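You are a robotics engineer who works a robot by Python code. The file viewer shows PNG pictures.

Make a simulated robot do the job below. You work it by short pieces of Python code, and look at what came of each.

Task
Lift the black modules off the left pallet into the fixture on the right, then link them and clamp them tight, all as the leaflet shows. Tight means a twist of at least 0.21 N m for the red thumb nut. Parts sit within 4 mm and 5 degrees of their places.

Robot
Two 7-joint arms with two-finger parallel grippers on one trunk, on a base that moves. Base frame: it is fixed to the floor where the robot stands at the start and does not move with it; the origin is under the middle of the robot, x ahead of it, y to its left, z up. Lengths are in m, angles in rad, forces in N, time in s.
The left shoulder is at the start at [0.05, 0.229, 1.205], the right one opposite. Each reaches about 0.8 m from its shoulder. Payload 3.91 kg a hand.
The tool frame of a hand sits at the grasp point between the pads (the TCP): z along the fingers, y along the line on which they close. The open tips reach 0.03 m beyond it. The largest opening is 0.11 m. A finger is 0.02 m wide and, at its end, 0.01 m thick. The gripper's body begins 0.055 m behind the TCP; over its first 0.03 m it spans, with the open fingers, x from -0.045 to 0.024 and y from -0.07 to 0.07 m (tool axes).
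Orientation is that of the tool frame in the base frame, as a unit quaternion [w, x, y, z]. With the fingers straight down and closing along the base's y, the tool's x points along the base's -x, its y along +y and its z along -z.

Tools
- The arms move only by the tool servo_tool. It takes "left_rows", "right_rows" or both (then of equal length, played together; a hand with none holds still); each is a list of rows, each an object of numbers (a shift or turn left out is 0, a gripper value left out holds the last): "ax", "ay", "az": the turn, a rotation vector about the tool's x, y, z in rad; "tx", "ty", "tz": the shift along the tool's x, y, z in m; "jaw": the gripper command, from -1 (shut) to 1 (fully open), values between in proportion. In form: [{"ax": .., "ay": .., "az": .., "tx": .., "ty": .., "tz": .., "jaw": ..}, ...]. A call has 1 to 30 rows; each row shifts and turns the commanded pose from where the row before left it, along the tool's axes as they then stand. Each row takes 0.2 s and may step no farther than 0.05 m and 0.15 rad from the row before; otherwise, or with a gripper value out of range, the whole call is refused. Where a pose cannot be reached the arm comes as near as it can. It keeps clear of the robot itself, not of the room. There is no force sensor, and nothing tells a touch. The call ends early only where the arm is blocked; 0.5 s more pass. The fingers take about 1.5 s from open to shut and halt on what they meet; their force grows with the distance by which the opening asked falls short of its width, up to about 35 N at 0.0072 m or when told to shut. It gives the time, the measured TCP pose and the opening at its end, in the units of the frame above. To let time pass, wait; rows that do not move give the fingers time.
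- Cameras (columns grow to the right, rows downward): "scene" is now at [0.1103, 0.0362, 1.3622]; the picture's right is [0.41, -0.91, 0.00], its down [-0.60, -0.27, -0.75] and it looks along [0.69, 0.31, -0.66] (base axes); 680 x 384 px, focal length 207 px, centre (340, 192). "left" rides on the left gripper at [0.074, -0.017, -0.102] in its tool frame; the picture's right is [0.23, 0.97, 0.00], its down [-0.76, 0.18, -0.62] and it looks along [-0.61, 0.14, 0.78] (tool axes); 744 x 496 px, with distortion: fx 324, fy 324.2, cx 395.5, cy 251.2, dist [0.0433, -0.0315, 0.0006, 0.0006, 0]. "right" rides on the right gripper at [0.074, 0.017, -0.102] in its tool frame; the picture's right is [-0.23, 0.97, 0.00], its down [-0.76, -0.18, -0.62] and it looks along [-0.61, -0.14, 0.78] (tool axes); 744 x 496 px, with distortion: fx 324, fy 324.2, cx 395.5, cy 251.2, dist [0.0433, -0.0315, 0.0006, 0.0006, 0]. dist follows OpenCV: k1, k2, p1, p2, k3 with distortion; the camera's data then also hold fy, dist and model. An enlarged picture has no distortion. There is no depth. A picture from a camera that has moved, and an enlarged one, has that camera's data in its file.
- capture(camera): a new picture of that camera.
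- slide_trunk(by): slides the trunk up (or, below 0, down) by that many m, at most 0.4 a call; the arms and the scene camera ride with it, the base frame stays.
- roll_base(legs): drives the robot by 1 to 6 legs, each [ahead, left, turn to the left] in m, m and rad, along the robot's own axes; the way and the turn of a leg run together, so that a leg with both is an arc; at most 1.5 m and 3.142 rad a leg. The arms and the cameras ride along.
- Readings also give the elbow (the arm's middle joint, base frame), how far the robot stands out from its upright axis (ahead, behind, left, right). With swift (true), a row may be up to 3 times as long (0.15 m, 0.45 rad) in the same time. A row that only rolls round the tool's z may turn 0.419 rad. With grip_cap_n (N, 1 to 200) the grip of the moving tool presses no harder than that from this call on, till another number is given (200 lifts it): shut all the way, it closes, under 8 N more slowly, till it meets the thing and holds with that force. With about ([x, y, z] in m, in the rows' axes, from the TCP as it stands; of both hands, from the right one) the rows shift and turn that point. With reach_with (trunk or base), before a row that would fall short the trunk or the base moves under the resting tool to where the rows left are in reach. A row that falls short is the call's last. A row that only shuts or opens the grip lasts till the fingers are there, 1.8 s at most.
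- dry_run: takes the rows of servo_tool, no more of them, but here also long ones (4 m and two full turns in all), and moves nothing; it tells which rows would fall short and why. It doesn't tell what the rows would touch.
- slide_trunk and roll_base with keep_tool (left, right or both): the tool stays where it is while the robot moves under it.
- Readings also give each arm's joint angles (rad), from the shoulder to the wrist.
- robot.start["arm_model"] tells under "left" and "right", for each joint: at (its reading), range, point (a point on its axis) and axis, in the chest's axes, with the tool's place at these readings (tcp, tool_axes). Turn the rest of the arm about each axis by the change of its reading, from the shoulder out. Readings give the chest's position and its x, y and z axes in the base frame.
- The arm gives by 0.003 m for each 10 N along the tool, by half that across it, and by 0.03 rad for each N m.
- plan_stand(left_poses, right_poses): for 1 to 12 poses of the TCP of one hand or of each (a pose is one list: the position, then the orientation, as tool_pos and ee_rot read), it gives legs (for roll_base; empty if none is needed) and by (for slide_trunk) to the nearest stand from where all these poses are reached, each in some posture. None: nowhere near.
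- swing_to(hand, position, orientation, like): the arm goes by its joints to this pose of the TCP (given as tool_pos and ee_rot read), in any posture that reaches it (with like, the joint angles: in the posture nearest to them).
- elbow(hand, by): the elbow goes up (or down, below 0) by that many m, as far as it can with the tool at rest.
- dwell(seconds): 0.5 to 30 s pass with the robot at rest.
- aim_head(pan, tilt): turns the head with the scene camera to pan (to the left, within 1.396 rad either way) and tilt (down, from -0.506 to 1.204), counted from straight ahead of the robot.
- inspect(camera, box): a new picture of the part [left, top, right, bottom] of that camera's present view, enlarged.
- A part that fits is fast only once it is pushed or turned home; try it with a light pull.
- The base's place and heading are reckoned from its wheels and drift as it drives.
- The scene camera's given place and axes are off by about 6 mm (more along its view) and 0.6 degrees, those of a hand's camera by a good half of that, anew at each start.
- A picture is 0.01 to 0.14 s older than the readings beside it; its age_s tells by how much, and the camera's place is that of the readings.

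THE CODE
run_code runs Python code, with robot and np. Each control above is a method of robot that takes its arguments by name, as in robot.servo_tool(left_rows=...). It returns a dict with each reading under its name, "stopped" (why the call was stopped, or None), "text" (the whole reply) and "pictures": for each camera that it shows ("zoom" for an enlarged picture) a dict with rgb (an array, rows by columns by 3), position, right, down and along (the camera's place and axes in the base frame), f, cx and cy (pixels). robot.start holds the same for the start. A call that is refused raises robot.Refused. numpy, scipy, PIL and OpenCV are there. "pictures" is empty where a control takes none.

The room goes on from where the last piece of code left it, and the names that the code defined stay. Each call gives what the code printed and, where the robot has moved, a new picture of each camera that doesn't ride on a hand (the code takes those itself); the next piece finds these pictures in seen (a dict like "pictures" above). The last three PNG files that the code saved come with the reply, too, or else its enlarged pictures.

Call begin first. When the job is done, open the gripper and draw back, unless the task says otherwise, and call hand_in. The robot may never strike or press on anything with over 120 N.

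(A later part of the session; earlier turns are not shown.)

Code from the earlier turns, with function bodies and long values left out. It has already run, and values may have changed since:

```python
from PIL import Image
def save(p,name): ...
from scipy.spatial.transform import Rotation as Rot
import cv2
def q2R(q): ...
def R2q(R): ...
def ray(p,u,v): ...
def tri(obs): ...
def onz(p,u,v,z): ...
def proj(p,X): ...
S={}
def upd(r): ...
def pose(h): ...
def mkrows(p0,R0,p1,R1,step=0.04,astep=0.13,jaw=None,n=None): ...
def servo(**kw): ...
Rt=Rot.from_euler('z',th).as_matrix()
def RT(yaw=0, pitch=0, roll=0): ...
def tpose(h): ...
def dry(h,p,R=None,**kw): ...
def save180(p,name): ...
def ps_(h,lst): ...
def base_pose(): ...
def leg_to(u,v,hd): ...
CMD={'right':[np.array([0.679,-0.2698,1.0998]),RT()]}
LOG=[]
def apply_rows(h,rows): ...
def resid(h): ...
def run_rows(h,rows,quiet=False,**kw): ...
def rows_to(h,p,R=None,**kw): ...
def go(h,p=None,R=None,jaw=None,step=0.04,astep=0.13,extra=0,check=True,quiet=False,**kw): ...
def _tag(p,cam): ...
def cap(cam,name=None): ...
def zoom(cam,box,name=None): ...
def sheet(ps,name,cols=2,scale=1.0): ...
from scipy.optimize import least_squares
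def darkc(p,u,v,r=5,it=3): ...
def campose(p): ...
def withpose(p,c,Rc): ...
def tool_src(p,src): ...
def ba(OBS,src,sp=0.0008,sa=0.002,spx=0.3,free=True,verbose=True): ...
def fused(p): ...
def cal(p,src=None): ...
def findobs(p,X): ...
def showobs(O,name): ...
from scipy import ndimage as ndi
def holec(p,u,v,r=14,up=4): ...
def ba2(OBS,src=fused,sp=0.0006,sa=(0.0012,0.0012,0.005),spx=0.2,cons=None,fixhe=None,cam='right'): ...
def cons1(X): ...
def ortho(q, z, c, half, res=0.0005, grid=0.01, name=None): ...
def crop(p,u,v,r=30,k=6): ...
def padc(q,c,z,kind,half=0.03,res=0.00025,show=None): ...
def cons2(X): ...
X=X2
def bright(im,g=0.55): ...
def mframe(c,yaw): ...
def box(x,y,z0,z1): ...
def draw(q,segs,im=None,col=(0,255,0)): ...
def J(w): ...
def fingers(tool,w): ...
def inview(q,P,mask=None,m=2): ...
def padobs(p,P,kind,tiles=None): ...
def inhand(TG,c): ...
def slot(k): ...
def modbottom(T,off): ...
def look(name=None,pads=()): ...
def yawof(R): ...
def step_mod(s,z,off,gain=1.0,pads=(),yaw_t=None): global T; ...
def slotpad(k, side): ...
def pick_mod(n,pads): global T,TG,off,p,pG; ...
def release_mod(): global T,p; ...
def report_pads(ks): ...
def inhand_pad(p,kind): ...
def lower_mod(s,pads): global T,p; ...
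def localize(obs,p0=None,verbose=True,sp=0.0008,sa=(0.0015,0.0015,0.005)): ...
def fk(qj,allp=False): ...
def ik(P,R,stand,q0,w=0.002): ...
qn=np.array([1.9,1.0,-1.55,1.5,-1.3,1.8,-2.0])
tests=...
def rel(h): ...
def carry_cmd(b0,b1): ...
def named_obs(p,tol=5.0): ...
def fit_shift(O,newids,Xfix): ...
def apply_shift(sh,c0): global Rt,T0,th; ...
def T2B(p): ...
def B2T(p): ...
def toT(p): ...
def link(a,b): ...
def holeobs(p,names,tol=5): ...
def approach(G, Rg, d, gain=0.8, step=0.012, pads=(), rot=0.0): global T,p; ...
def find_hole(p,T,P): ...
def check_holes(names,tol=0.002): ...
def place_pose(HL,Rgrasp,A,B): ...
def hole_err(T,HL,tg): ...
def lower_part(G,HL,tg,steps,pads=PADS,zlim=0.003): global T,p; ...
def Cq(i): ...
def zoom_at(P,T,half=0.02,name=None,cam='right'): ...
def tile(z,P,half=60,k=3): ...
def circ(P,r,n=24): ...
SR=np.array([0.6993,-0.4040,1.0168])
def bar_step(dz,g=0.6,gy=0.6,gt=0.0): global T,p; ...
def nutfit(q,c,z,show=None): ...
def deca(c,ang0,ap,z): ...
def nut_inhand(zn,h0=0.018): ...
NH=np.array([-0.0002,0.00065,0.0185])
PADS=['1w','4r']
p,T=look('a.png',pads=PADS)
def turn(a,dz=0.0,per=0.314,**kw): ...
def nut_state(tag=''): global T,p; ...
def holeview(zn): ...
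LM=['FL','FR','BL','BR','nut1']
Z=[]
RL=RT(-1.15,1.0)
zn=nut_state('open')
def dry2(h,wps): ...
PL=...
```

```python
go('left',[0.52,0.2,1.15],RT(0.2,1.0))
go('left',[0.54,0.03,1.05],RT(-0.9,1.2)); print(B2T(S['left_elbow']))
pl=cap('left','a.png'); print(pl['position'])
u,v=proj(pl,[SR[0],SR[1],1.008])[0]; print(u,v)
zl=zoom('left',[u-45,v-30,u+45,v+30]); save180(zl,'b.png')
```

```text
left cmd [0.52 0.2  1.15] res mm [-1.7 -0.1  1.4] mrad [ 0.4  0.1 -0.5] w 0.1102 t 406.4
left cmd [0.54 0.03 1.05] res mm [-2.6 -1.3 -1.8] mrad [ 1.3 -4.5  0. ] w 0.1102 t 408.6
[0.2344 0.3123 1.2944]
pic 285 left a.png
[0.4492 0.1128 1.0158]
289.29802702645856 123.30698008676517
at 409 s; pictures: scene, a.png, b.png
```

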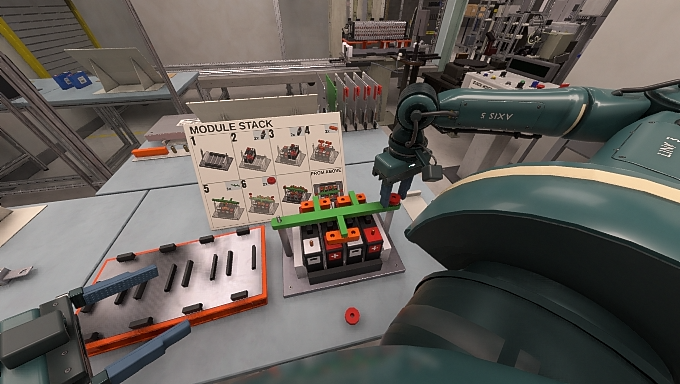

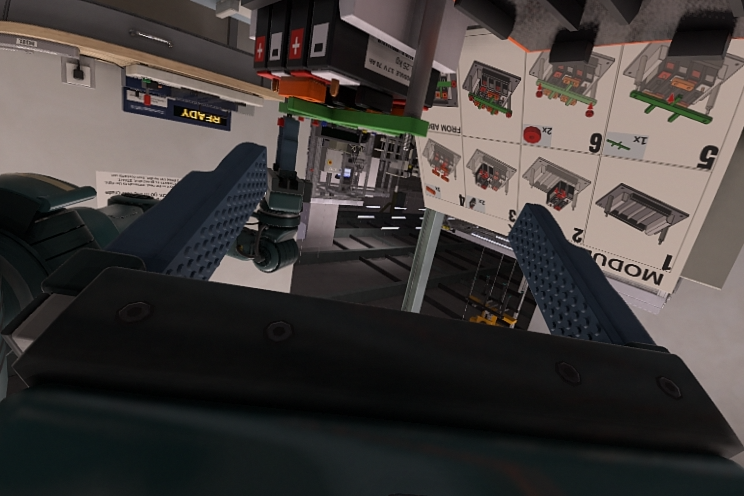

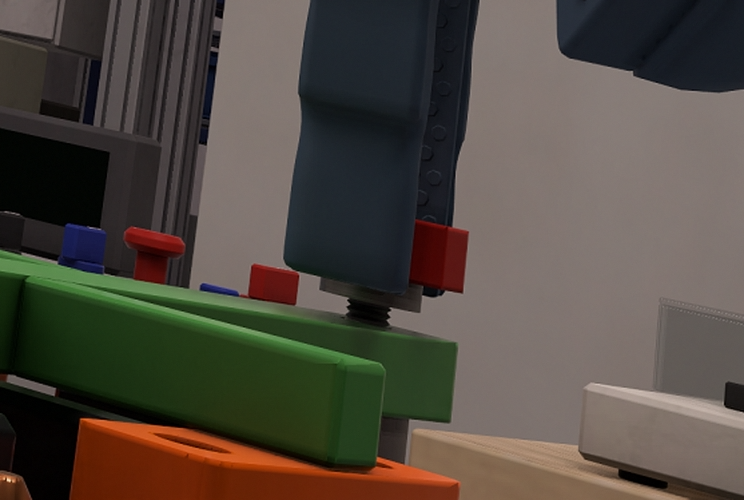

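```python
def side(P):
    u,v=proj(pl,[P[0],P[1],1.008])[0]; z=zoom('left',[u-36,v-24,u+36,v+24]); return z['rgb'][::-1,::-1]
ims=[]
go('right',CMD['right'][0]+[0.0004,-0.0003,0.0007],quiet=True)
for k in range(2):
    run_rows('right',[dict(jaw=-1),{}],grip_cap_n=20); nut_state('gripped')
    r=turn(1.5*np.pi,0.001,per=0.3); nut_state('end'); ims.append(side(SR))
    if r.get('bad'): break
    run_rows('right',[dict(jaw=J(0.040)),{}],quiet=True)
    turn(-1.5*np.pi,per=0.4)
sheet(ims,'a.png')
```

```text
right cmd [ 0.7    -0.4046  1.0375] res mm [-1.4  0.4 -0.7] mrad [ 5.7 -4.4  0.8] w 0.031 t 410.2
  loc [ 0.6991 -0.4044  1.0373] vs cmd mm [-0.8  0.2 -0.2] mrad [ 2.9 -2.   0. ] used 0 of 0
  gripped toolz 1.0373 cmdz 1.0375 readz 1.0368 nut-in-hand [1.95 0.48] ang 2.2 ap 15.37 lag -0.0 j7 -2.368 w 0.031
right cmd [ 0.7    -0.4046  1.0365] res mm [-0.8 -0.4 -0.2] mrad [-1.7 -4.1  0.9] w 0.031 t 415.2
  loc [ 0.6995 -0.4053  1.0366] vs cmd mm [-0.5 -0.7  0.1] mrad [-0.5 -1.6  9.5] used 3 of 3
  end toolz 1.0366 cmdz 1.0365 readz 1.0363 nut-in-hand [2.01 0.48] ang 2.3 ap 15.36 lag -9.5 j7 2.342 w 0.031
right cmd [ 0.7    -0.4046  1.0365] res mm [-1.5  0.7 -2.4] mrad [  1.3 -10.1   5.3] w 0.0401 t 418.9
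right cmd [ 0.7    -0.4046  1.0365] res mm [-1.2  0.8 -2.5] mrad [ 2.  -0.1 -1. ] w 0.0299 t 420.0
  loc [ 0.6991 -0.4041  1.0359] vs cmd mm [-0.9  0.4 -0.6] mrad [ 1.3 -0.6 -0.1] used 0 of 0
  gripped toolz 1.0359 cmdz 1.0365 readz 1.0340 nut-in-hand [0.65 0.46] ang -15.5 ap 15.27 lag 0.1 j7 -2.368 w 0.0299
right cmd [ 0.7    -0.4046  1.0355] res mm [-0.3  1.2  0.4] mrad [-1.5 -1.3 -0.9] w 0.0299 t 425.0
  loc [ 0.699  -0.4037  1.036 ] vs cmd mm [-1.   0.8  0.5] mrad [0.9 0.5 7.2] used 3 of 3
  end toolz 1.0360 cmdz 1.0355 readz 1.0359 nut-in-hand [0.73 0.47] ang -16.1 ap 15.25 lag -7.2 j7 2.346 w 0.0299
right cmd [ 0.7    -0.4046  1.0355] res mm [-1.2 -1.5 -0.3] mrad [ 4.  -0.3  2.7] w 0.0399 t 428.6
at 429 s; pictures: scene, a.png
```

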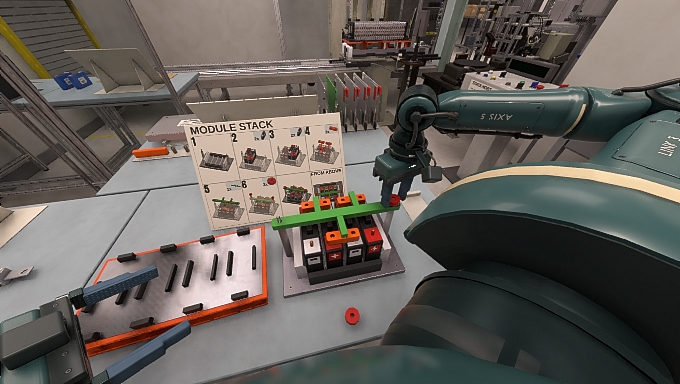

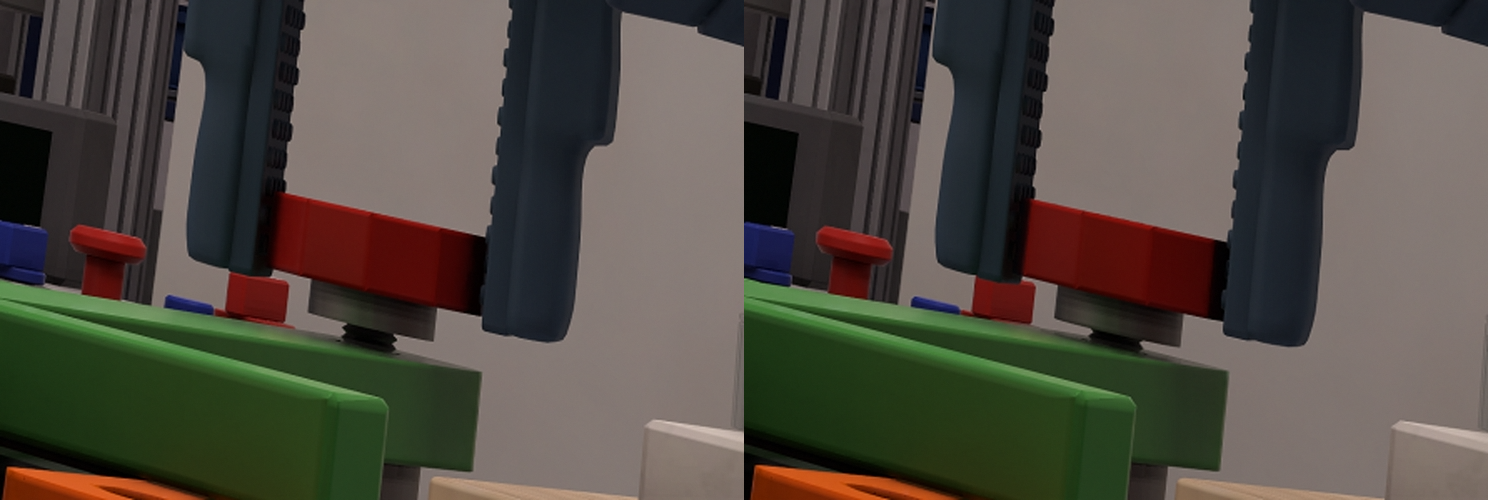

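```python
turn(-np.pi/10)
ims=[]
run_rows('right',[dict(jaw=-1),{}],grip_cap_n=20); nut_state('gripped')
r=turn(1.6*np.pi,0.001,per=0.3); nut_state('end'); ims.append(side(SR))
sheet(ims,'a.png',cols=1)
```

```text
right cmd [ 0.7    -0.4046  1.0355] res mm [-0.6  1.4 -0.1] mrad [ 2.5 -5.8 -4.5] w 0.0399 t 429.4
right cmd [ 0.7    -0.4046  1.0355] res mm [-0.8  1.9 -0.3] mrad [ 4.3 -3.6 -1.7] w 0.0298 t 430.5
  loc [ 0.7    -0.4041  1.036 ] vs cmd mm [0.  0.5 0.5] mrad [ 2.2 -2.7 -0.7] used 2 of 3
  gripped toolz 1.0360 cmdz 1.0355 readz 1.0352 nut-in-hand [-0.07  0.55] ang -16.1 ap 15.19 lag 0.7 j7 -2.683 w 0.0298
right cmd [ 0.7    -0.4046  1.0345] res mm [-1.5  2.  -0.9] mrad [ 1.3 -1.5 -0.9] w 0.0297 t 435.9
  loc [ 0.699  -0.4034  1.0354] vs cmd mm [-0.9  1.2  0.9] mrad [ 1.8 -0.1 10.1] used 3 of 3
  end toolz 1.0354 cmdz 1.0345 readz 1.0336 nut-in-hand [-0.02  0.56] ang -16.6 ap 15.16 lag -10.1 j7 2.342 w 0.0297
at 436 s; pictures: scene, a.png
```

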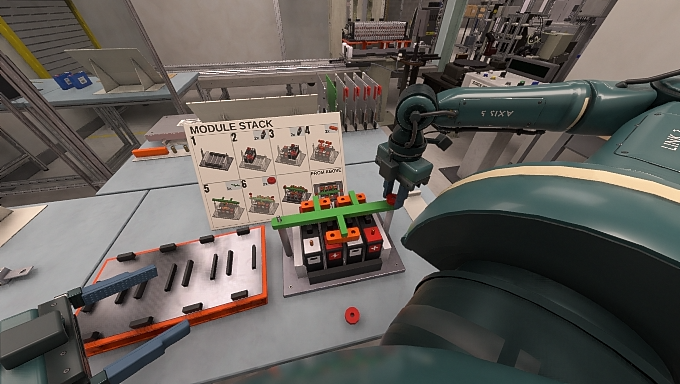

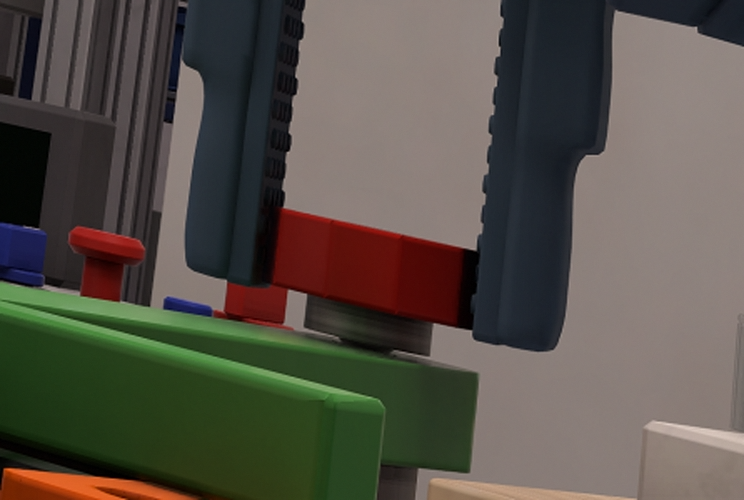

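```python
run_rows('right',[dict(jaw=J(0.040)),{}],quiet=True)
turn(-1.6*np.pi,per=0.4,quiet=True)
run_rows('right',[dict(jaw=-1),{}],grip_cap_n=20)
TL=[]
def quick():
    global p,T
    p=cap('right'); ob=holeobs(p,LM)+sum([padobs(p,X[n],n[1]) for n in PADS],[])
    T=localize(ob,p,verbose=False,sa=(0.002,0.002,0.015)); p['T']=T
    zn=zoom('right',[330,160,470,253]); zn['T']=T
    o=nutfit(cal(zn,src=(np.zeros(3),RT(0))),np.zeros(2),-NH[2])
    ang=np.degrees(o[2]%(np.pi/5))
    lag=-Rot.from_matrix(CMD['right'][1].T@T[1]).as_rotvec()[2]
    rl=-Rot.from_matrix(CMD['right'][1].T@tpose('right')[1]).as_rotvec()[2]
    return dict(ang=ang,lag=lag*1e3,rl=rl*1e3,j7=S['right_joint angles'][6],w=S['right_grip_width'],n=len(ob),z=T[0][2],zn=zn)
def creep(n,da,cum=0,stop_slip=1.5):
    s0=quick(); j0=s0['j7']; print('start',{k:round(float(v),4) for k,v in s0.items() if k!='zn'})
    for i in range(n):
        r=turn(da,dz=0.00125*da/(2*np.pi) if da<=0.15 else 0,quiet=True); cum+=da
        s=quick(); slip=(s['ang']-s0['ang']+18)%36-18; TL.append(s)
        print(f"{cum:.2f} slip {slip:.1f} cam lag {s['lag']:.1f} (n{s['n']}) read lag {s['rl']:.1f} j7 lag {(j0+(i+1)*da-s['j7'])*1e3:.0f} w {s['w']} z {s['z']:.4f}")
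        if r.get('bad') or abs(slip)>stop_slip: break
    return s
s=creep(33,0.15)
sheet([side(SR),s['zn']],'a.png')
```

```text
right cmd [ 0.7    -0.4046  1.0345] res mm [ 0.  -0.1 -1.1] mrad [ 4.3 -3.6  0. ] w 0.0299 t 440.9
start {'ang': 1.6387, 'lag': -1.7283, 'rl': 0.0012, 'j7': -2.677, 'w': 0.0299, 'n': 2.0, 'z': 1.0343}
0.15 slip -0.0 cam lag 0.8 (n1) read lag -3.9 j7 lag -5 w 0.0298 z 1.0338
0.30 slip 0.1 cam lag 0.4 (n1) read lag 1.9 j7 lag -2 w 0.0298 z 1.0342
0.45 slip 0.0 cam lag 0.4 (n1) read lag 0.6 j7 lag -3 w 0.0298 z 1.0342
0.60 slip 0.1 cam lag 1.8 (n0) read lag 3.6 j7 lag -4 w 0.0298 z 1.0339
0.75 slip -9.1 cam lag 0.5 (n0) read lag 2.6 j7 lag -2 w 0.0299 z 1.0341
at 444 s; pictures: scene, a.png
```

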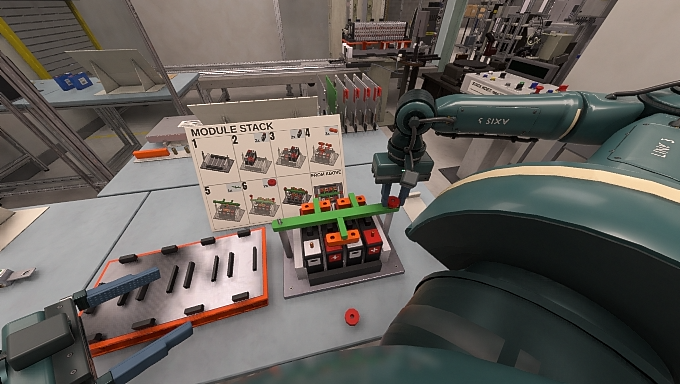

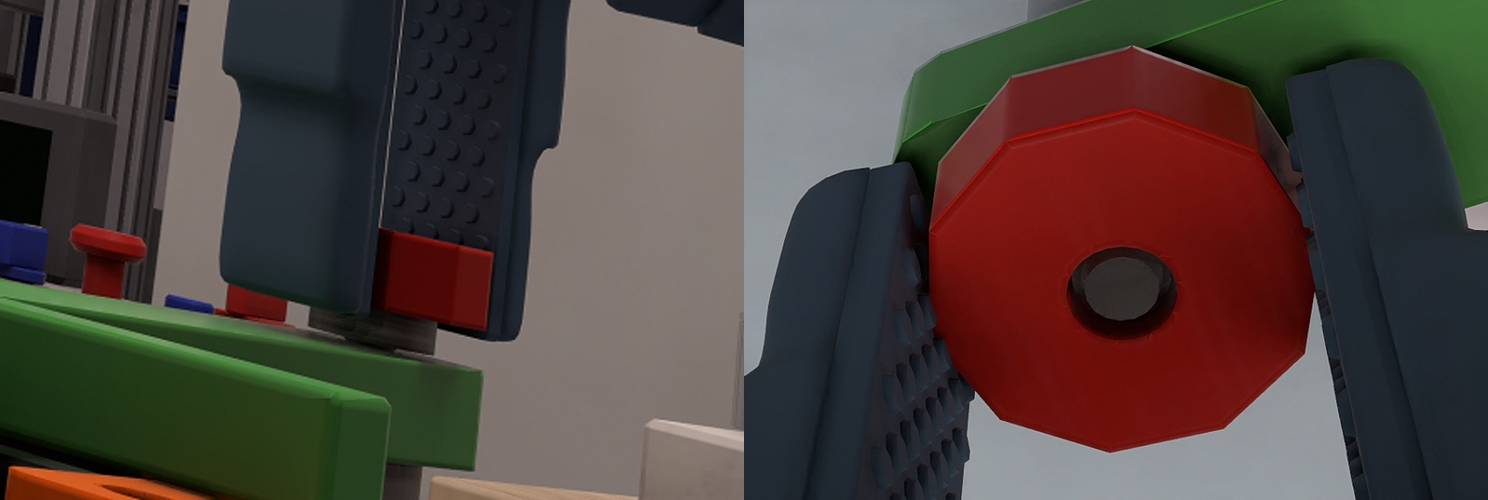

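```python
def nutang(zn):
    q=cal(zn,src=(np.zeros(3),RT(0))); res=0.00008;half=0.024
    a=ortho(q,-NH[2],np.zeros(2),half,res=res,grid=0).astype(int)
    m=(a[...,0]>2.0*a[...,1])&(a[...,0]>35)
    m=ndi.binary_fill_holes(ndi.binary_opening(m,iterations=2)); L,n=ndi.label(m); m=L==(np.argmax(ndi.sum(m,L,range(1,n+1)))+1)
    cn=max(cv2.findContours(m.astype(np.uint8),0,1)[0],key=len)[:,0].astype(float)
    P=np.stack([half-(cn[:,1]+.5)*res,half-(cn[:,0]+.5)*res],1); P=P[(P[:,0]>0.005)&(np.abs(P[:,1]-0.0005)<0.0135)]
    best=None
    for a0 in np.radians([0,9,18,27]):
        def f(x):
            d=P-x[:2]; ang=x[2]+np.arange(10)*np.pi/5
            return ((d@np.stack([np.cos(ang),np.sin(ang)])).max(1)-0.0152)/1e-4
        s=least_squares(f,[0,0.0005,a0],loss='cauchy',x_scale=[1e-3,1e-3,0.05])
        if best is None or s.cost<best.cost: best=s
    return best.x
print([round(np.degrees(nutang(t['zn'])[2]%(np.pi/5)),1) for t in TL])
def quick():
    global p,T
    p=cap('right'); ob=holeobs(p,LM)+sum([padobs(p,X[n],n[1]) for n in PADS],[])
    T=localize(ob,p,verbose=False,sa=(0.002,0.002,0.015)); p['T']=T
    zn=zoom('right',[330,160,470,253]); zn['T']=T
    ang=np.degrees(nutang(zn)[2]%(np.pi/5))
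    lag=-Rot.from_matrix(CMD['right'][1].T@T[1]).as_rotvec()[2]
    rl=-Rot.from_matrix(CMD['right'][1].T@tpose('right')[1]).as_rotvec()[2]
    return dict(ang=ang,lag=lag*1e3,rl=rl*1e3,j7=S['right_joint angles'][6],w=S['right_grip_width'],n=len(ob),z=T[0][2],zn=zn,p=p)
s=creep(29,0.15,cum=0.75)
sheet([side(SR),s['zn']],'a.png')
```

```text
[np.float64(1.6), np.float64(1.6), np.float64(1.6), np.float64(1.6), np.float64(1.5)]
Traceback (most recent call last):
  File "code109", line 27, in <module>
    s=creep(29,0.15,cum=0.75)
  File "code108", line 17, in creep
    s0=quick(); j0=s0['j7']; print('start',{k:round(float(v),4) for k,v in s0.items() if k!='zn'})
                                                    ~~~~~^^^
TypeError: float() argument must be a string or a real number, not 'dict'
at 444 s; pictures: 1005_zoom.png
```

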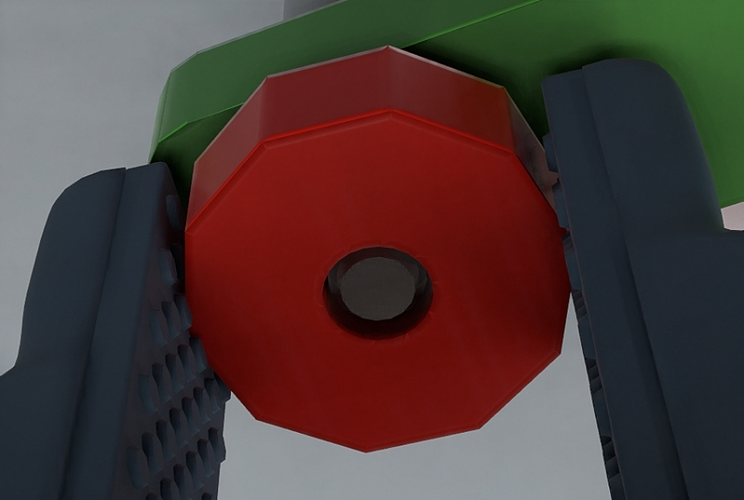

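```python
def creep(n,da,cum=0,stop_slip=1.5):
    s0=quick(); j0=s0['j7']; print('start',{k:round(float(v),4) for k,v in s0.items() if k not in('zn','p')})
    s=s0
    for i in range(n):
        if S['right_joint angles'][6]+da>2.75: print('wrist end'); break
        r=turn(da,dz=0.00125*da/(2*np.pi) if da<=0.15 else 0,quiet=True); cum+=da
        s=quick(); slip=(s['ang']-s0['ang']+18)%36-18; TL.append(s)
        print(f"{cum:.2f} slip {slip:.1f} cam lag {s['lag']:.1f} (n{s['n']}) read lag {s['rl']:.1f} j7 lag {(j0+(i+1)*da-s['j7'])*1e3:.0f} w {s['w']} z {s['z']:.4f}")
        if r.get('bad') or abs(slip)>stop_slip: break
    return s
s=creep(30,0.15,cum=0.75)
sheet([side(SR),s['zn']],'a.png')
```

```text
start {'ang': 1.5355, 'lag': 0.5426, 'rl': 2.595, 'j7': -1.925, 'w': 0.0299, 'n': 0.0, 'z': 1.0341}
0.90 slip 0.0 cam lag 0.0 (n0) read lag -0.5 j7 lag -2 w 0.0298 z 1.0337
1.05 slip -0.0 cam lag -2.2 (n1) read lag -0.6 j7 lag -2 w 0.0298 z 1.0340
1.20 slip -0.0 cam lag -0.7 (n2) read lag -2.8 j7 lag -5 w 0.0298 z 1.0340
1.35 slip -0.1 cam lag 18.5 (n3) read lag 0.5 j7 lag -0 w 0.0298 z 1.0346
1.50 slip -0.1 cam lag -4.5 (n3) read lag -2.1 j7 lag -4 w 0.0298 z 1.0342
1.65 slip -0.3 cam lag 20.2 (n2) read lag 5.3 j7 lag 1 w 0.0298 z 1.0340
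1.80 slip -0.1 cam lag 0.2 (n2) read lag -1.6 j7 lag -6 w 0.0298 z 1.0340
1.95 slip -0.1 cam lag 17.9 (n2) read lag 2.4 j7 lag 5 w 0.0298 z 1.0340
2.10 slip -0.0 cam lag 19.6 (n2) read lag 1.1 j7 lag 1 w 0.0298 z 1.0339
2.25 slip 0.2 cam lag 2.5 (n2) read lag 0.1 j7 lag 3 w 0.0298 z 1.0339
2.40 slip 0.3 cam lag 1.7 (n5) read lag -0.4 j7 lag 3 w 0.0298 z 1.0341
2.55 slip 0.2 cam lag 4.8 (n4) read lag -0.8 j7 lag 2 w 0.0298 z 1.0341
2.70 slip 0.2 cam lag 3.6 (n4) read lag 3.6 j7 lag 6 w 0.0298 z 1.0342
2.85 slip 0.0 cam lag 13.9 (n3) read lag 3.2 j7 lag 6 w 0.0298 z 1.0343
3.00 slip -0.0 cam lag 5.8 (n3) read lag 6.0 j7 lag 7 w 0.0298 z 1.0342
3.15 slip -0.0 cam lag -0.9 (n5) read lag -0.5 j7 lag 4 w 0.0298 z 1.0348
3.30 slip -0.0 cam lag 12.1 (n2) read lag 4.5 j7 lag 5 w 0.0298 z 1.0342
3.45 slip -0.0 cam lag 10.3 (n3) read lag -0.5 j7 lag 4 w 0.0298 z 1.0340
3.60 slip -0.0 cam lag 3.6 (n4) read lag 2.7 j7 lag 3 w 0.0298 z 1.0333
3.75 slip -0.1 cam lag 10.2 (n1) read lag -2.5 j7 lag -2 w 0.0298 z 1.0341
3.90 slip -0.0 cam lag 11.3 (n2) read lag 3.1 j7 lag 3 w 0.0298 z 1.0337
4.05 slip -0.2 cam lag 14.7 (n2) read lag 5.9 j7 lag 7 w 0.0298 z 1.0332
4.20 slip -0.4 cam lag 21.1 (n3) read lag 5.8 j7 lag 8 w 0.0298 z 1.0345
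4.35 slip -0.2 cam lag 2.7 (n5) read lag -2.4 j7 lag 5 w 0.0298 z 1.0342
4.50 slip -0.5 cam lag 24.7 (n5) read lag 8.9 j7 lag 15 w 0.0298 z 1.0339
4.65 slip -0.4 cam lag 25.3 (n3) read lag 3.9 j7 lag 10 w 0.0298 z 1.0331
4.80 slip -0.6 cam lag 0.5 (n2) read lag 1.1 j7 lag 8 w 0.0298 z 1.0336
4.95 slip -0.7 cam lag 4.4 (n4) read lag -1.3 j7 lag 8 w 0.0298 z 1.0342
5.10 slip -0.7 cam lag 22.3 (n3) read lag 9.0 j7 lag 20 w 0.0298 z 1.0339
5.25 slip -0.7 cam lag 20.7 (n3) read lag 3.3 j7 lag 11 w 0.0298 z 1.0338
at 461 s; pictures: scene, a.png
```

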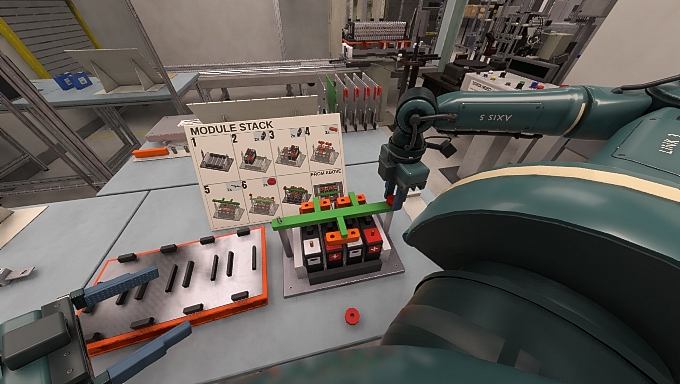

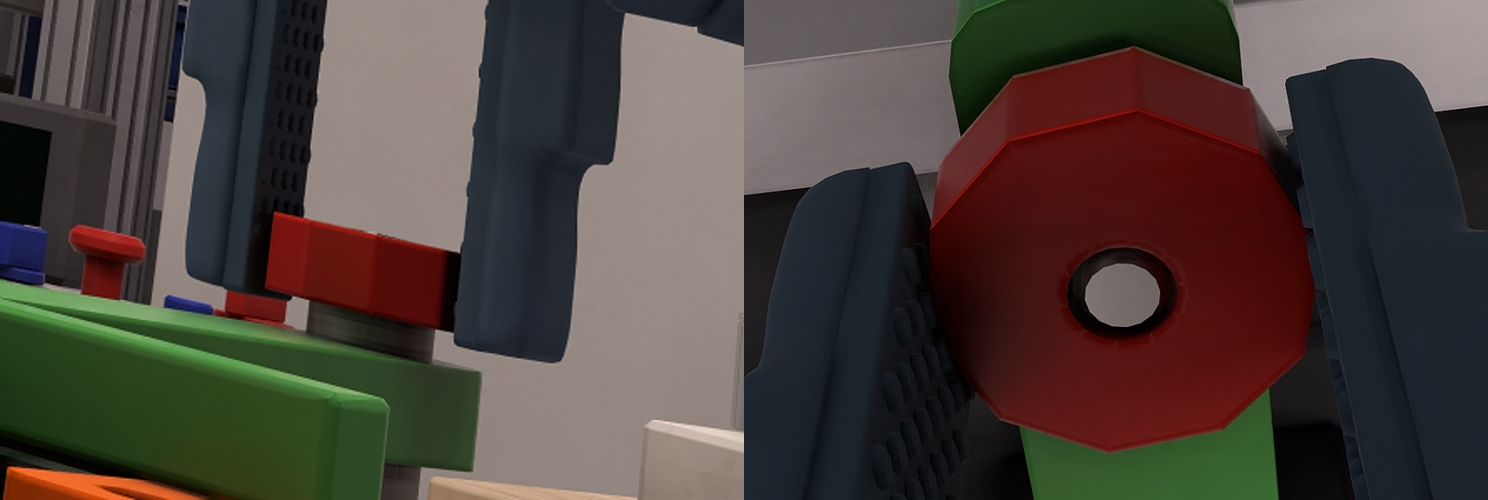

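```python
def regrip(back=1.6*np.pi,cap_n=20):
    run_rows('right',[dict(jaw=J(0.040)),{}],quiet=True)
    turn(-back,per=0.4,quiet=True)
    run_rows('right',[dict(jaw=-1),{}],grip_cap_n=cap_n)
regrip(0.8*np.pi)
s=creep(16,0.15,cum=5.25)
sheet([side(SR),s['zn']],'a.png')
```

```text
right cmd [ 0.7    -0.4046  1.0335] res mm [-1.2  0.4  1.1] mrad [1.9 0.6 0.6] w 0.0299 t 465.3
start {'ang': 1.5, 'lag': -5.1706, 'rl': 0.6008, 'j7': 0.059, 'w': 0.0299, 'n': 4.0, 'z': 1.0336}
5.40 slip -0.1 cam lag 11.5 (n3) read lag 7.1 j7 lag 7 w 0.0299 z 1.0344
5.55 slip -0.1 cam lag 14.8 (n3) read lag 2.2 j7 lag 5 w 0.0299 z 1.0342
5.70 slip -0.1 cam lag 12.7 (n4) read lag 1.2 j7 lag 5 w 0.0299 z 1.0340
5.85 slip -0.1 cam lag 21.0 (n2) read lag 5.5 j7 lag 10 w 0.0299 z 1.0345
6.00 slip -0.2 cam lag 10.3 (n3) read lag 6.5 j7 lag 8 w 0.0299 z 1.0341
6.15 slip -0.3 cam lag 12.7 (n2) read lag 8.4 j7 lag 11 w 0.0299 z 1.0337
6.30 slip -0.3 cam lag 6.8 (n0) read lag 11.9 j7 lag 15 w 0.0299 z 1.0339
6.45 slip -0.3 cam lag 19.0 (n3) read lag 15.5 j7 lag 16 w 0.0299 z 1.0343
6.60 slip -0.2 cam lag 13.7 (n3) read lag 8.6 j7 lag 13 w 0.0299 z 1.0343
6.75 slip -0.5 cam lag 15.8 (n3) read lag 14.5 j7 lag 18 w 0.0299 z 1.0338
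6.90 slip -0.2 cam lag 15.9 (n4) read lag 18.4 j7 lag 21 w 0.0299 z 1.0346
7.05 slip -0.2 cam lag 30.0 (n3) read lag 15.1 j7 lag 19 w 0.0299 z 1.0340
7.20 slip 0.6 cam lag 19.5 (n3) read lag 12.0 j7 lag 18 w 0.03 z 1.0336
7.35 slip 0.6 cam lag 34.8 (n2) read lag 18.9 j7 lag 24 w 0.03 z 1.0341
7.50 slip 8.2 cam lag 6.1 (n4) read lag 6.8 j7 lag 10 w 0.0307 z 1.0345
at 474 s; pictures: scene, a.png
```

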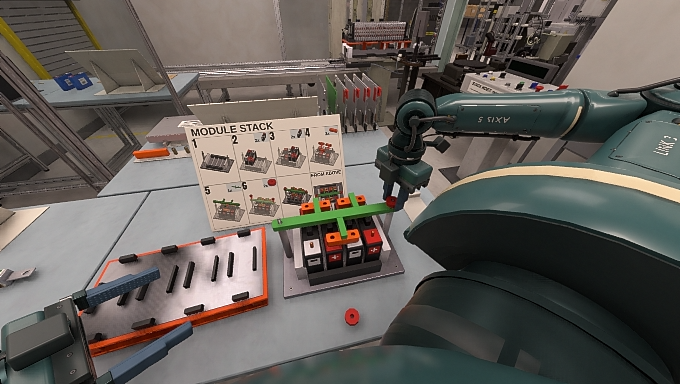

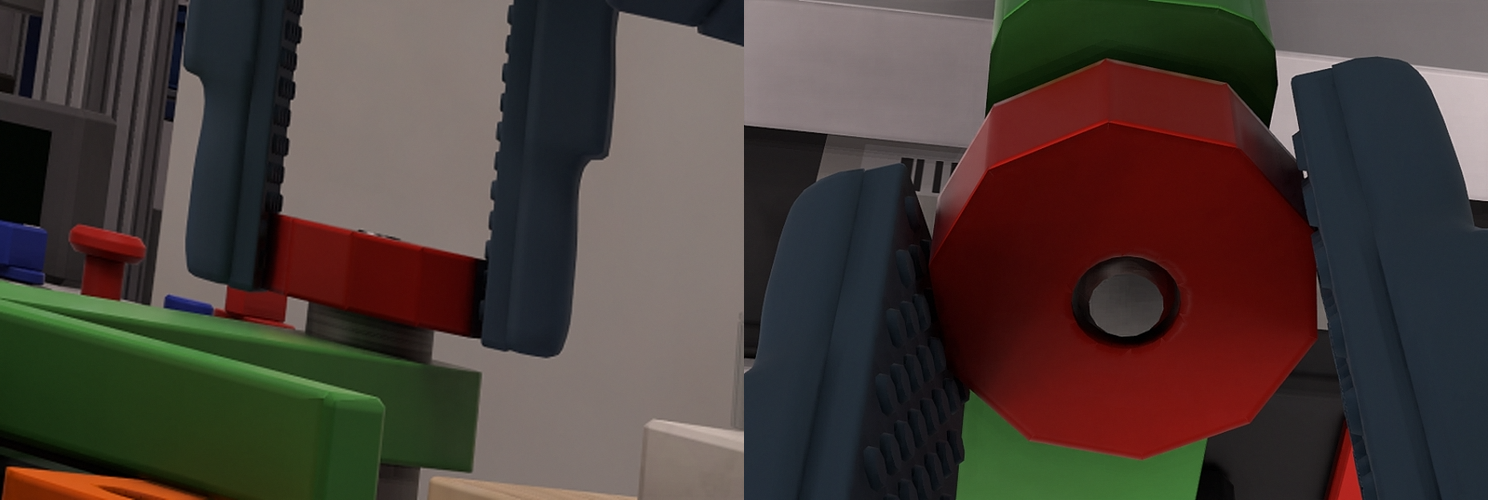

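```python
run_rows('right',[dict(jaw=J(0.046)),{}],quiet=True)
go('right',[CMD['right'][0][0],CMD['right'][0][1],1.11],step=0.012)
go('right',[0.74,-0.36,1.12],RT(-2.4)); go('right',[0.74,-0.30,1.12],RT(0.0))
imR=side(SR); Image.fromarray(imR).save('a.png')
go('left',[0.50,0.22,1.12],RT(-0.2,1.1))
for st in[(0.22,-0.2,0.05,1.2),(0.26,-0.206,0.0,1.2)]:
    print(st)
    for n in('nut1','studL','studR'):
        P_,R_,j7=tests[n]; q0=qn.copy();q0[6]=j7
        qq,e=ik(P_,R_,st,q0); print('  ',n,round(e,4),np.round(qq,2))
    qq,e=ik([0.524,-0.266,1.1],RT(0),st,qn); print('  up',round(e,4),np.round(qq,2))
```

```text
right cmd [ 0.7    -0.4046  1.11  ] res mm [-1.1  1.6  3. ] mrad [-3.  -2.7  3.1] w 0.0457 t 476.3
right cmd [ 0.74 -0.36  1.12] res mm [-0.6  0.8  0.9] mrad [-2.  -0.3  6. ] w 0.0457 t 479.9
right cmd [ 0.74 -0.3   1.12] res mm [-1.4  2.1  1.3] mrad [ 1.1 -4.3  9.1] w 0.0457 t 484.2
Traceback (most recent call last):
  File "code112", line 6, in <module>
    go('left',[0.50,0.22,1.12],RT(-0.2,1.1))
    ~~^^^^^^^^^^^^^^^^^^^^^^^^^^^^^^^^^^^^^^
  File "code19", line 30, in go
    if 'every row is in reach' not in t: raise Exception(t)
                                         ^^^^^^^^^^^^^^^^^^
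Exception: left hand would fall short: row 3, 4, 5, 6 (row 3: joint 3, 5 at its end (1 is at the shoulder); short by 0.035 m and 0.122 rad; another posture of the arm reaches the last pose; with reach_with the robot looks for a place from which the rows are in reach)
at 484 s; pictures: scene, a.png
```

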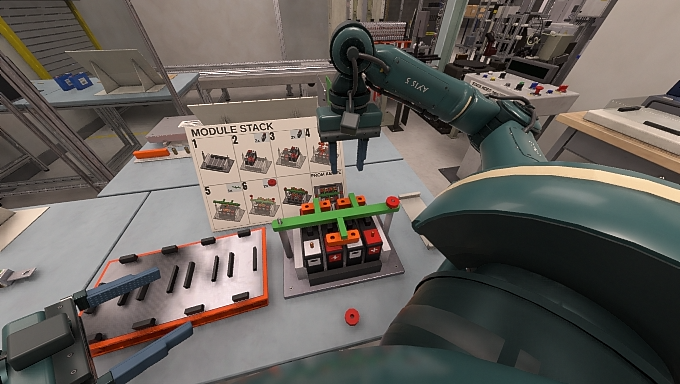

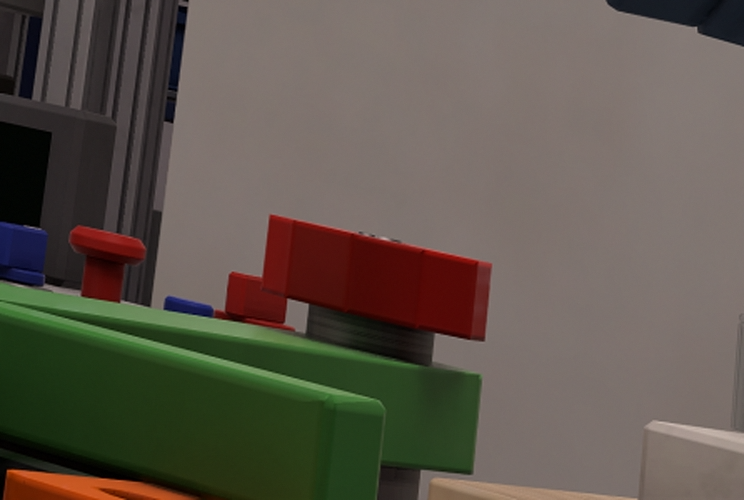

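```python
b0=base_pose(); print(b0)
for st in[(0.12,-0.206,0.55,1.2),(0.14,-0.17,0.4,1.2),(0.12,-0.17,0.45,1.2)]:
    print(st, 'left hand ->',Rot.from_euler('z',st[2]-b0[2]).apply(CMD['left'][0]-[b0[0],b0[1],0])+[st[0],st[1],0])
    for n in('nut1','studL','studR'):
        P_,R_,j7=tests[n]; q0=qn.copy();q0[6]=j7
        qq,e=ik(P_,R_,st,q0); print('  ',n,round(e,4),np.round(qq,2))
    qq,e=ik([0.524,-0.266,1.08],RT(0),st,qn); print('  up',round(e,4),np.round(qq,2))
```

```text
(np.float64(0.26089972925105953), np.float64(-0.20686438721217815), np.float64(0.5493912702801524))
(0.12, -0.206, 0.55, 1.2) left hand -> [0.399 0.031 1.05 ]
   nut1 0.0 [ 1.39  1.21 -1.86  2.27 -1.93  1.27 -1.46]
   studL 0.0 [ 1.73  0.75 -1.65  1.47 -1.46  1.61 -1.88]
   studR 0.0 [ 1.8   1.47 -1.66  1.75 -1.52  1.7  -2.31]
  up 0.0 [ 1.86  1.26 -1.6   2.34 -1.34  1.68 -1.5 ]
(0.14, -0.17, 0.4, 1.2) left hand -> [0.4512 0.0227 1.05  ]
   nut1 0.0 [ 1.38  1.12 -1.84  2.27 -1.93  1.29 -1.53]
   studL 0.0 [ 1.72  0.64 -1.64  1.47 -1.45  1.6  -1.91]
   studR 0.0 [ 1.78  1.34 -1.66  1.72 -1.51  1.68 -2.36]
  up 0.0 [ 1.85  1.17 -1.59  2.34 -1.33  1.66 -1.56]
(0.12, -0.17, 0.45, 1.2) left hand -> [0.4212 0.038  1.05  ]
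   nut1 0.0 [ 1.4   1.19 -1.86  2.24 -1.91  1.27 -1.57]
   studL 0.0 [ 1.72  0.69 -1.65  1.43 -1.46  1.61 -1.95]
   studR 0.0 [ 1.79  1.37 -1.66  1.67 -1.52  1.68 -2.4 ]
  up 0.0 [ 1.85  1.24 -1.6   2.31 -1.35  1.68 -1.61]
at 484 s; pictures: none, as the robot has not moved
```

```python
def chest_pose():
    c=B2T(S['chest position']); a=Rt.T@np.array(S['chest axes'][0]); return c[0],c[1],np.arctan2(a[1],a[0])
b0=chest_pose()
r=upd(robot.roll_base(legs=leg_to(0.13,-0.19,base_pose()[2])[:1])); print(r['stopped'],base_pose()); b1=chest_pose()
carry_cmd(b0,b1); print(CMD['right'][0],resid('right'),resid('left'))
n0=len(LOG); V7=[]
for P,R in [([0.60,-0.27,1.10],RT(0,-0.15)),([0.63,-0.20,1.11],RT(-1.3,-0.15)),([0.57,-0.25,1.08],RT(-0.5,-0.1)),([0.66,-0.20,1.11],RT(-0.1,-0.3))]:
    try:
        go('right',P,R); V7.append(cap('right'))
    except Exception as e: print(e)
HOLES=['FL','FR','BL','BR','nut1']; PADS=['1w','4r']
ON=sum([named_obs(p,tol=7) for p in V7],[]); showobs([o[:4] for o in ON],'b.png'); sheet(V7,'a.png')
```

```text
None (np.float64(0.13840125488685615), np.float64(-0.1885730291859787), np.float64(0.5483912702801524))
[ 0.6112 -0.2848  1.12  ] (array([-0.0011,  0.0003,  0.0021]), array([ 0.0006, -0.0063,  0.0012])) (array([-0.0018, -0.0017, -0.001 ]), array([ 0.0004, -0.0038,  0.002 ]))
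right cmd [ 0.6  -0.27  1.1 ] res mm [-1.1 -0.4  1.1] mrad [ 3.4 -7.1  1.9] w 0.0457 t 487.1
right cmd [ 0.63 -0.2   1.11] res mm [-0.9  0.2  1.5] mrad [ 2.2 -3.1  2.7] w 0.0457 t 489.7
right cmd [ 0.57 -0.25  1.08] res mm [ 0.1  1.7 -0.6] mrad [ 1.2 -5.   5.1] w 0.0457 t 491.6
right cmd [ 0.66 -0.2   1.11] res mm [-3.   3.2  0.2] mrad [-2.4  2.3  3.4] w 0.0457 t 492.8
at 493 s; pictures: scene, b.png, a.png
```

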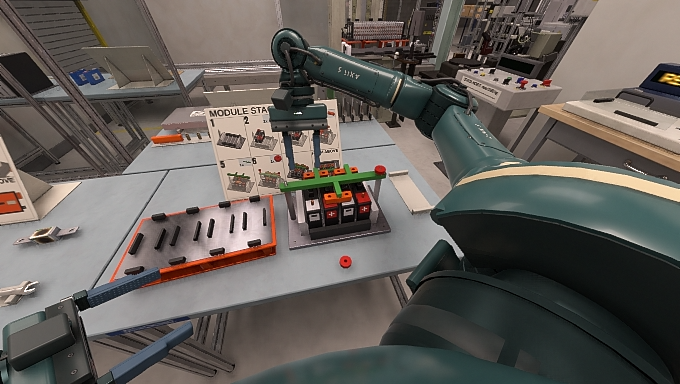

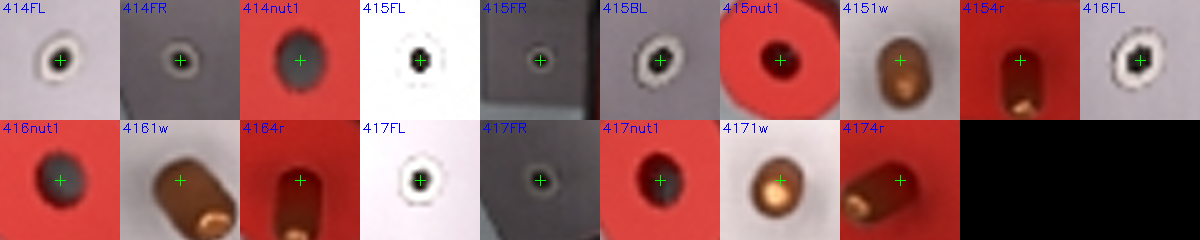

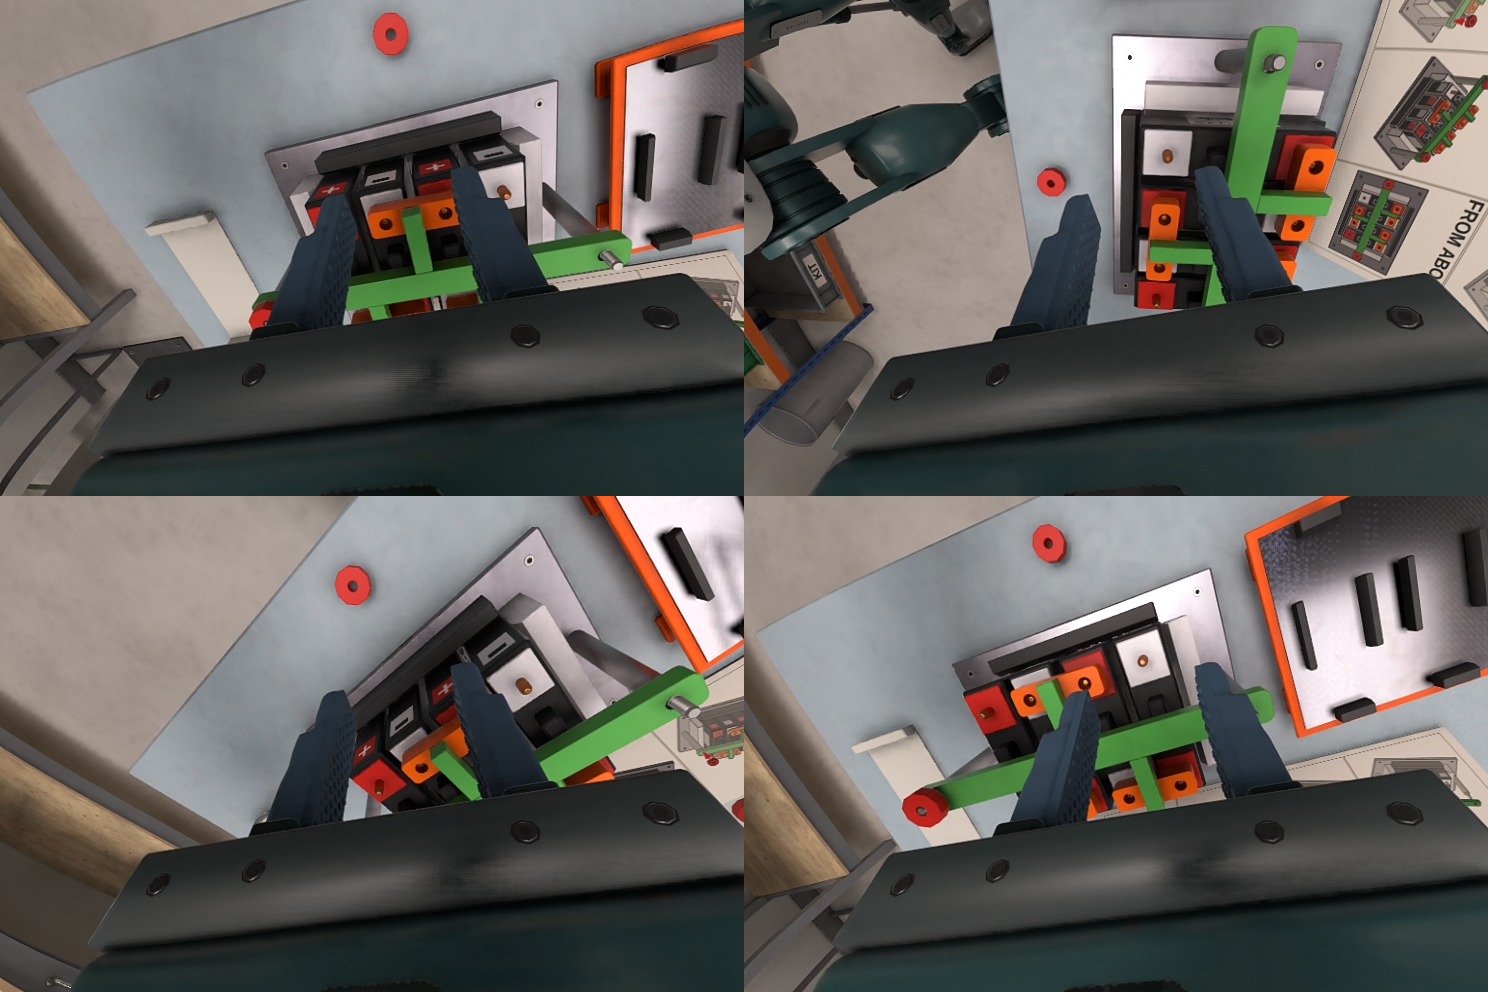

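```python
dp=np.mean([l[3] for l in LOG[n0:]],0); da=np.mean([l[4] for l in LOG[n0:]],0); print('cmd offset',dp,da)
sh,c0,Xn=fit_shift(ON,[p_['id'] for p_ in V7],{k:X[k] for k in('FL','FR','BL','BR','1w','4r')}); print(Xn,X['nut1'])
CMD['right']=[CMD['right'][0]+dp,Rot.from_rotvec(da*[1,1,0.5]).as_matrix()@CMD['right'][1]]
apply_shift(sh,c0); X.update(Xn)
LM=['FL','FR','BL','BR','nut1']
go('right',[0.54,-0.266,1.07],RT(0)); 
go('right',[0.530,-0.266,0.97],RT(0),step=0.02); p,T=look('a.png',pads=PADS); check_holes(['nut1'])
z=zoom_at(X['nut1'],T,half=0.03); tl=[]
nf=nutfit(cal(z,src=T),X['nut1'],0.8661,tl); print(nf,np.degrees(nf[2])); sheet(tl,'b.png',cols=1)
```

```text
cmd offset [-0.0012  0.0012  0.0005] [ 0.0011 -0.0032  0.0033]
cost 4.611471879523236 33 shift [ 0.6996 -0.1623  0.1992 -1.1311]
[[ 0.1 -0.1  0.1  0.1 -0.2 -1.5]
 [ 0.4  0.2 -0.1 -0.6 -0.   1.3]
 [-0.7 -0.4 -0.3  0.6  0.5  0.1]
 [ 0.2  0.3  0.7 -0.4  0.4 -0.6]]
{'nut1': array([ 0.5239, -0.2661,  0.8662])} [ 0.5238 -0.266   0.8662]
right cmd [ 0.54  -0.266  1.07 ] res mm [ 2.1  0.1 -0.2] mrad [ 0.2 -8.2  4.1] w 0.0457 t 494.0
right cmd [ 0.53  -0.266  0.97 ] res mm [ 1.4 -3.3 -0.2] mrad [-2.4 -1.5  6. ] w 0.0457 t 495.6
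pic 418 right a.png
  loc [ 0.5314 -0.27    0.971 ] vs cmd mm [ 1.4 -4.   1. ] mrad [-1.5 -1.   3.6] used 3 of 3
   nut1 [-0.1  0.1  0. ]
[ 0.524  -0.2658 -0.1863  0.0152] -10.676419384149632
at 496 s; pictures: scene, a.png, b.png
```

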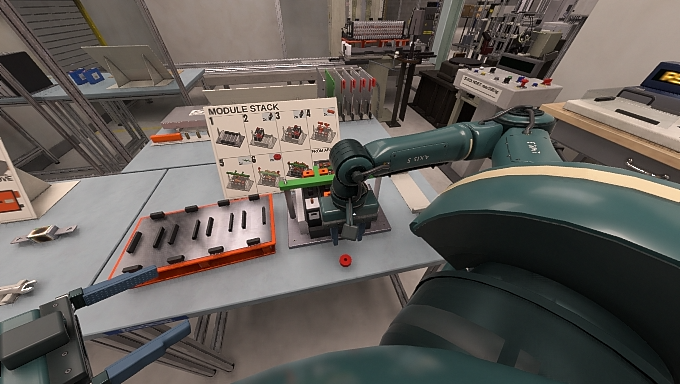

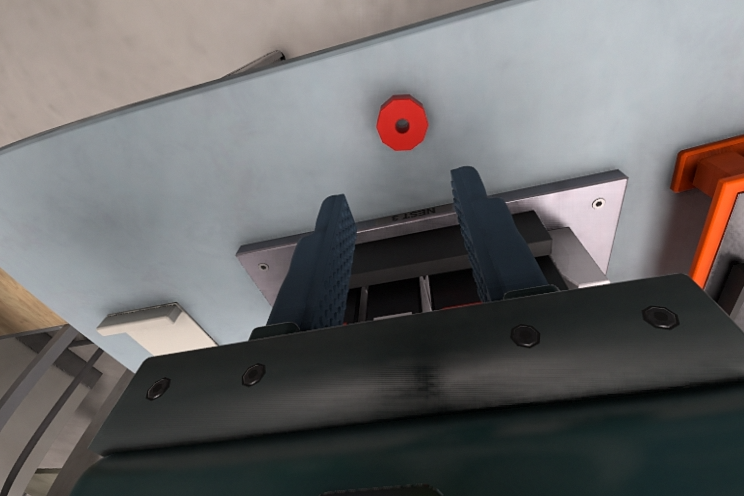

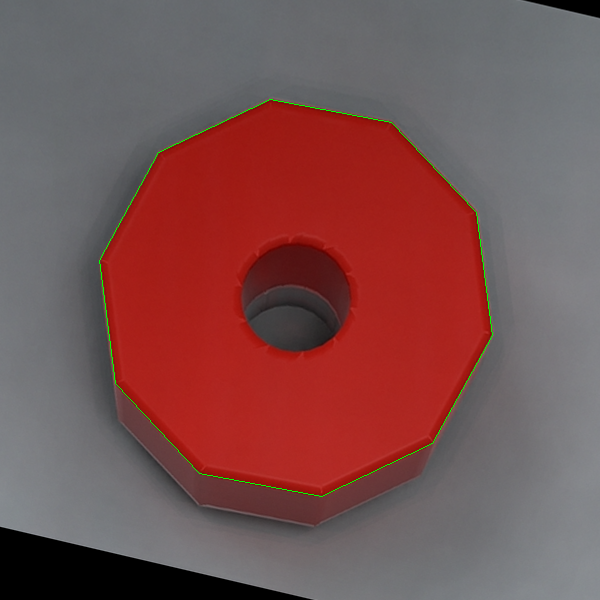

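```python
Rn=RT(nf[2]-0.02); Gn=np.array([nf[0],nf[1],0.8845])
go('right',Gn+[0,0,0.06],Rn,step=0.02,jaw=J(0.046)); p,T=look(); check_holes(['nut1'])
approach(Gn,Rn,0.035,gain=0.6); check_holes(['nut1'])
approach(Gn,Rn,0.017,gain=0.6,step=0.008); check_holes(['nut1'])
approach(Gn,Rn,0.0,gain=0.7,step=0.006); check_holes(['nut1'])
e=T[0]-Gn
if np.abs(e[:2]).max()>0.0008:
    go('right',CMD['right'][0]-0.7*np.array([e[0],e[1],0]),quiet=True); p,T=look(); print(np.round((T[0]-Gn)*1e3,1))
run_rows('right',[dict(jaw=-1),{},{}],grip_cap_n=20); print(S['right_grip_width'])
LM=['FL','FR','BL','BR']
pG,TG=look(); h=TG[0][2]-0.8662; print('tool z above nut top',h)
zn=zoom('right',[330,160,470,253],'a.png')
o=nutfit(cal(zn,src=(np.zeros(3),RT(0))),np.zeros(2),-h); print(o,np.degrees(o[2]))
go('right',CMD['right'][0]+[0,0,0.05],step=0.012)
zn2=zoom('right',[330,160,470,253],'b.png'); print(nutfit(cal(zn2,src=(np.zeros(3),RT(0))),np.zeros(2),-h))
```

```text
right cmd [ 0.524  -0.2658  0.9445] res mm [ 1.7 -1.2  0.1] mrad [-2.5 -1.3 -0.8] w 0.0457 t 496.4
  loc [ 0.5253 -0.2675  0.9446] vs cmd mm [ 1.3 -1.7  0.1] mrad [-1.9 -0.4  3.4] used 2 of 2
   nut1 [-0.   0.1  0. ]
  loc [ 0.5235 -0.2677  0.9199] vs cmd mm [ 0.3 -2.9  0.4] mrad [-2.1 -0.1  5.1] used 2 of 2
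  err mm [-0.5 -1.9  0.4] mrad [-2.1 -0.1  5.1]
   nut1 [-0.   0.1  0. ]
  loc [ 0.524  -0.2663  0.9019] vs cmd mm [ 0.1 -2.3  0.7] mrad [-1.5 -0.7 -2.6] used 2 of 2
  err mm [-0.  -0.5  0.4] mrad [-1.5 -0.7 -2.6]
   nut1 [0. 0. 0.]
  loc [ 0.5241 -0.2658  0.886 ] vs cmd mm [ 0.1 -1.6  2. ] mrad [-0.9 -0.2  7.1] used 2 of 2
  err mm [ 0.  -0.   1.5] mrad [-0.9 -0.2  7.1]
   nut1 [-0.1  0.1  0. ]
right cmd [ 0.5239 -0.2642  0.884 ] res mm [-0.6 -0.9  0.5] mrad [-2.5 -1.3  1.2] w 0.0298 t 500.9
0.0298
  loc [ 0.524  -0.2649  0.8842] vs cmd mm [ 0.1 -0.7  0.2] mrad [-1.1 -0.  -0.2] used 1 of 1
tool z above nut top 0.01797783246069573
pic 425 right zoom a.png
[-0.0003  0.0007  0.0105  0.0151] 0.6039780552153982
right cmd [ 0.5239 -0.2642  0.934 ] res mm [ 1.1 -0.6  2.7] mrad [-2.5 -1.3  1.2] w 0.0298 t 502.3
pic 426 right zoom b.png
[-0.0002  0.0007  0.0135  0.0151]
at 502 s; pictures: scene, a.png, b.png
```

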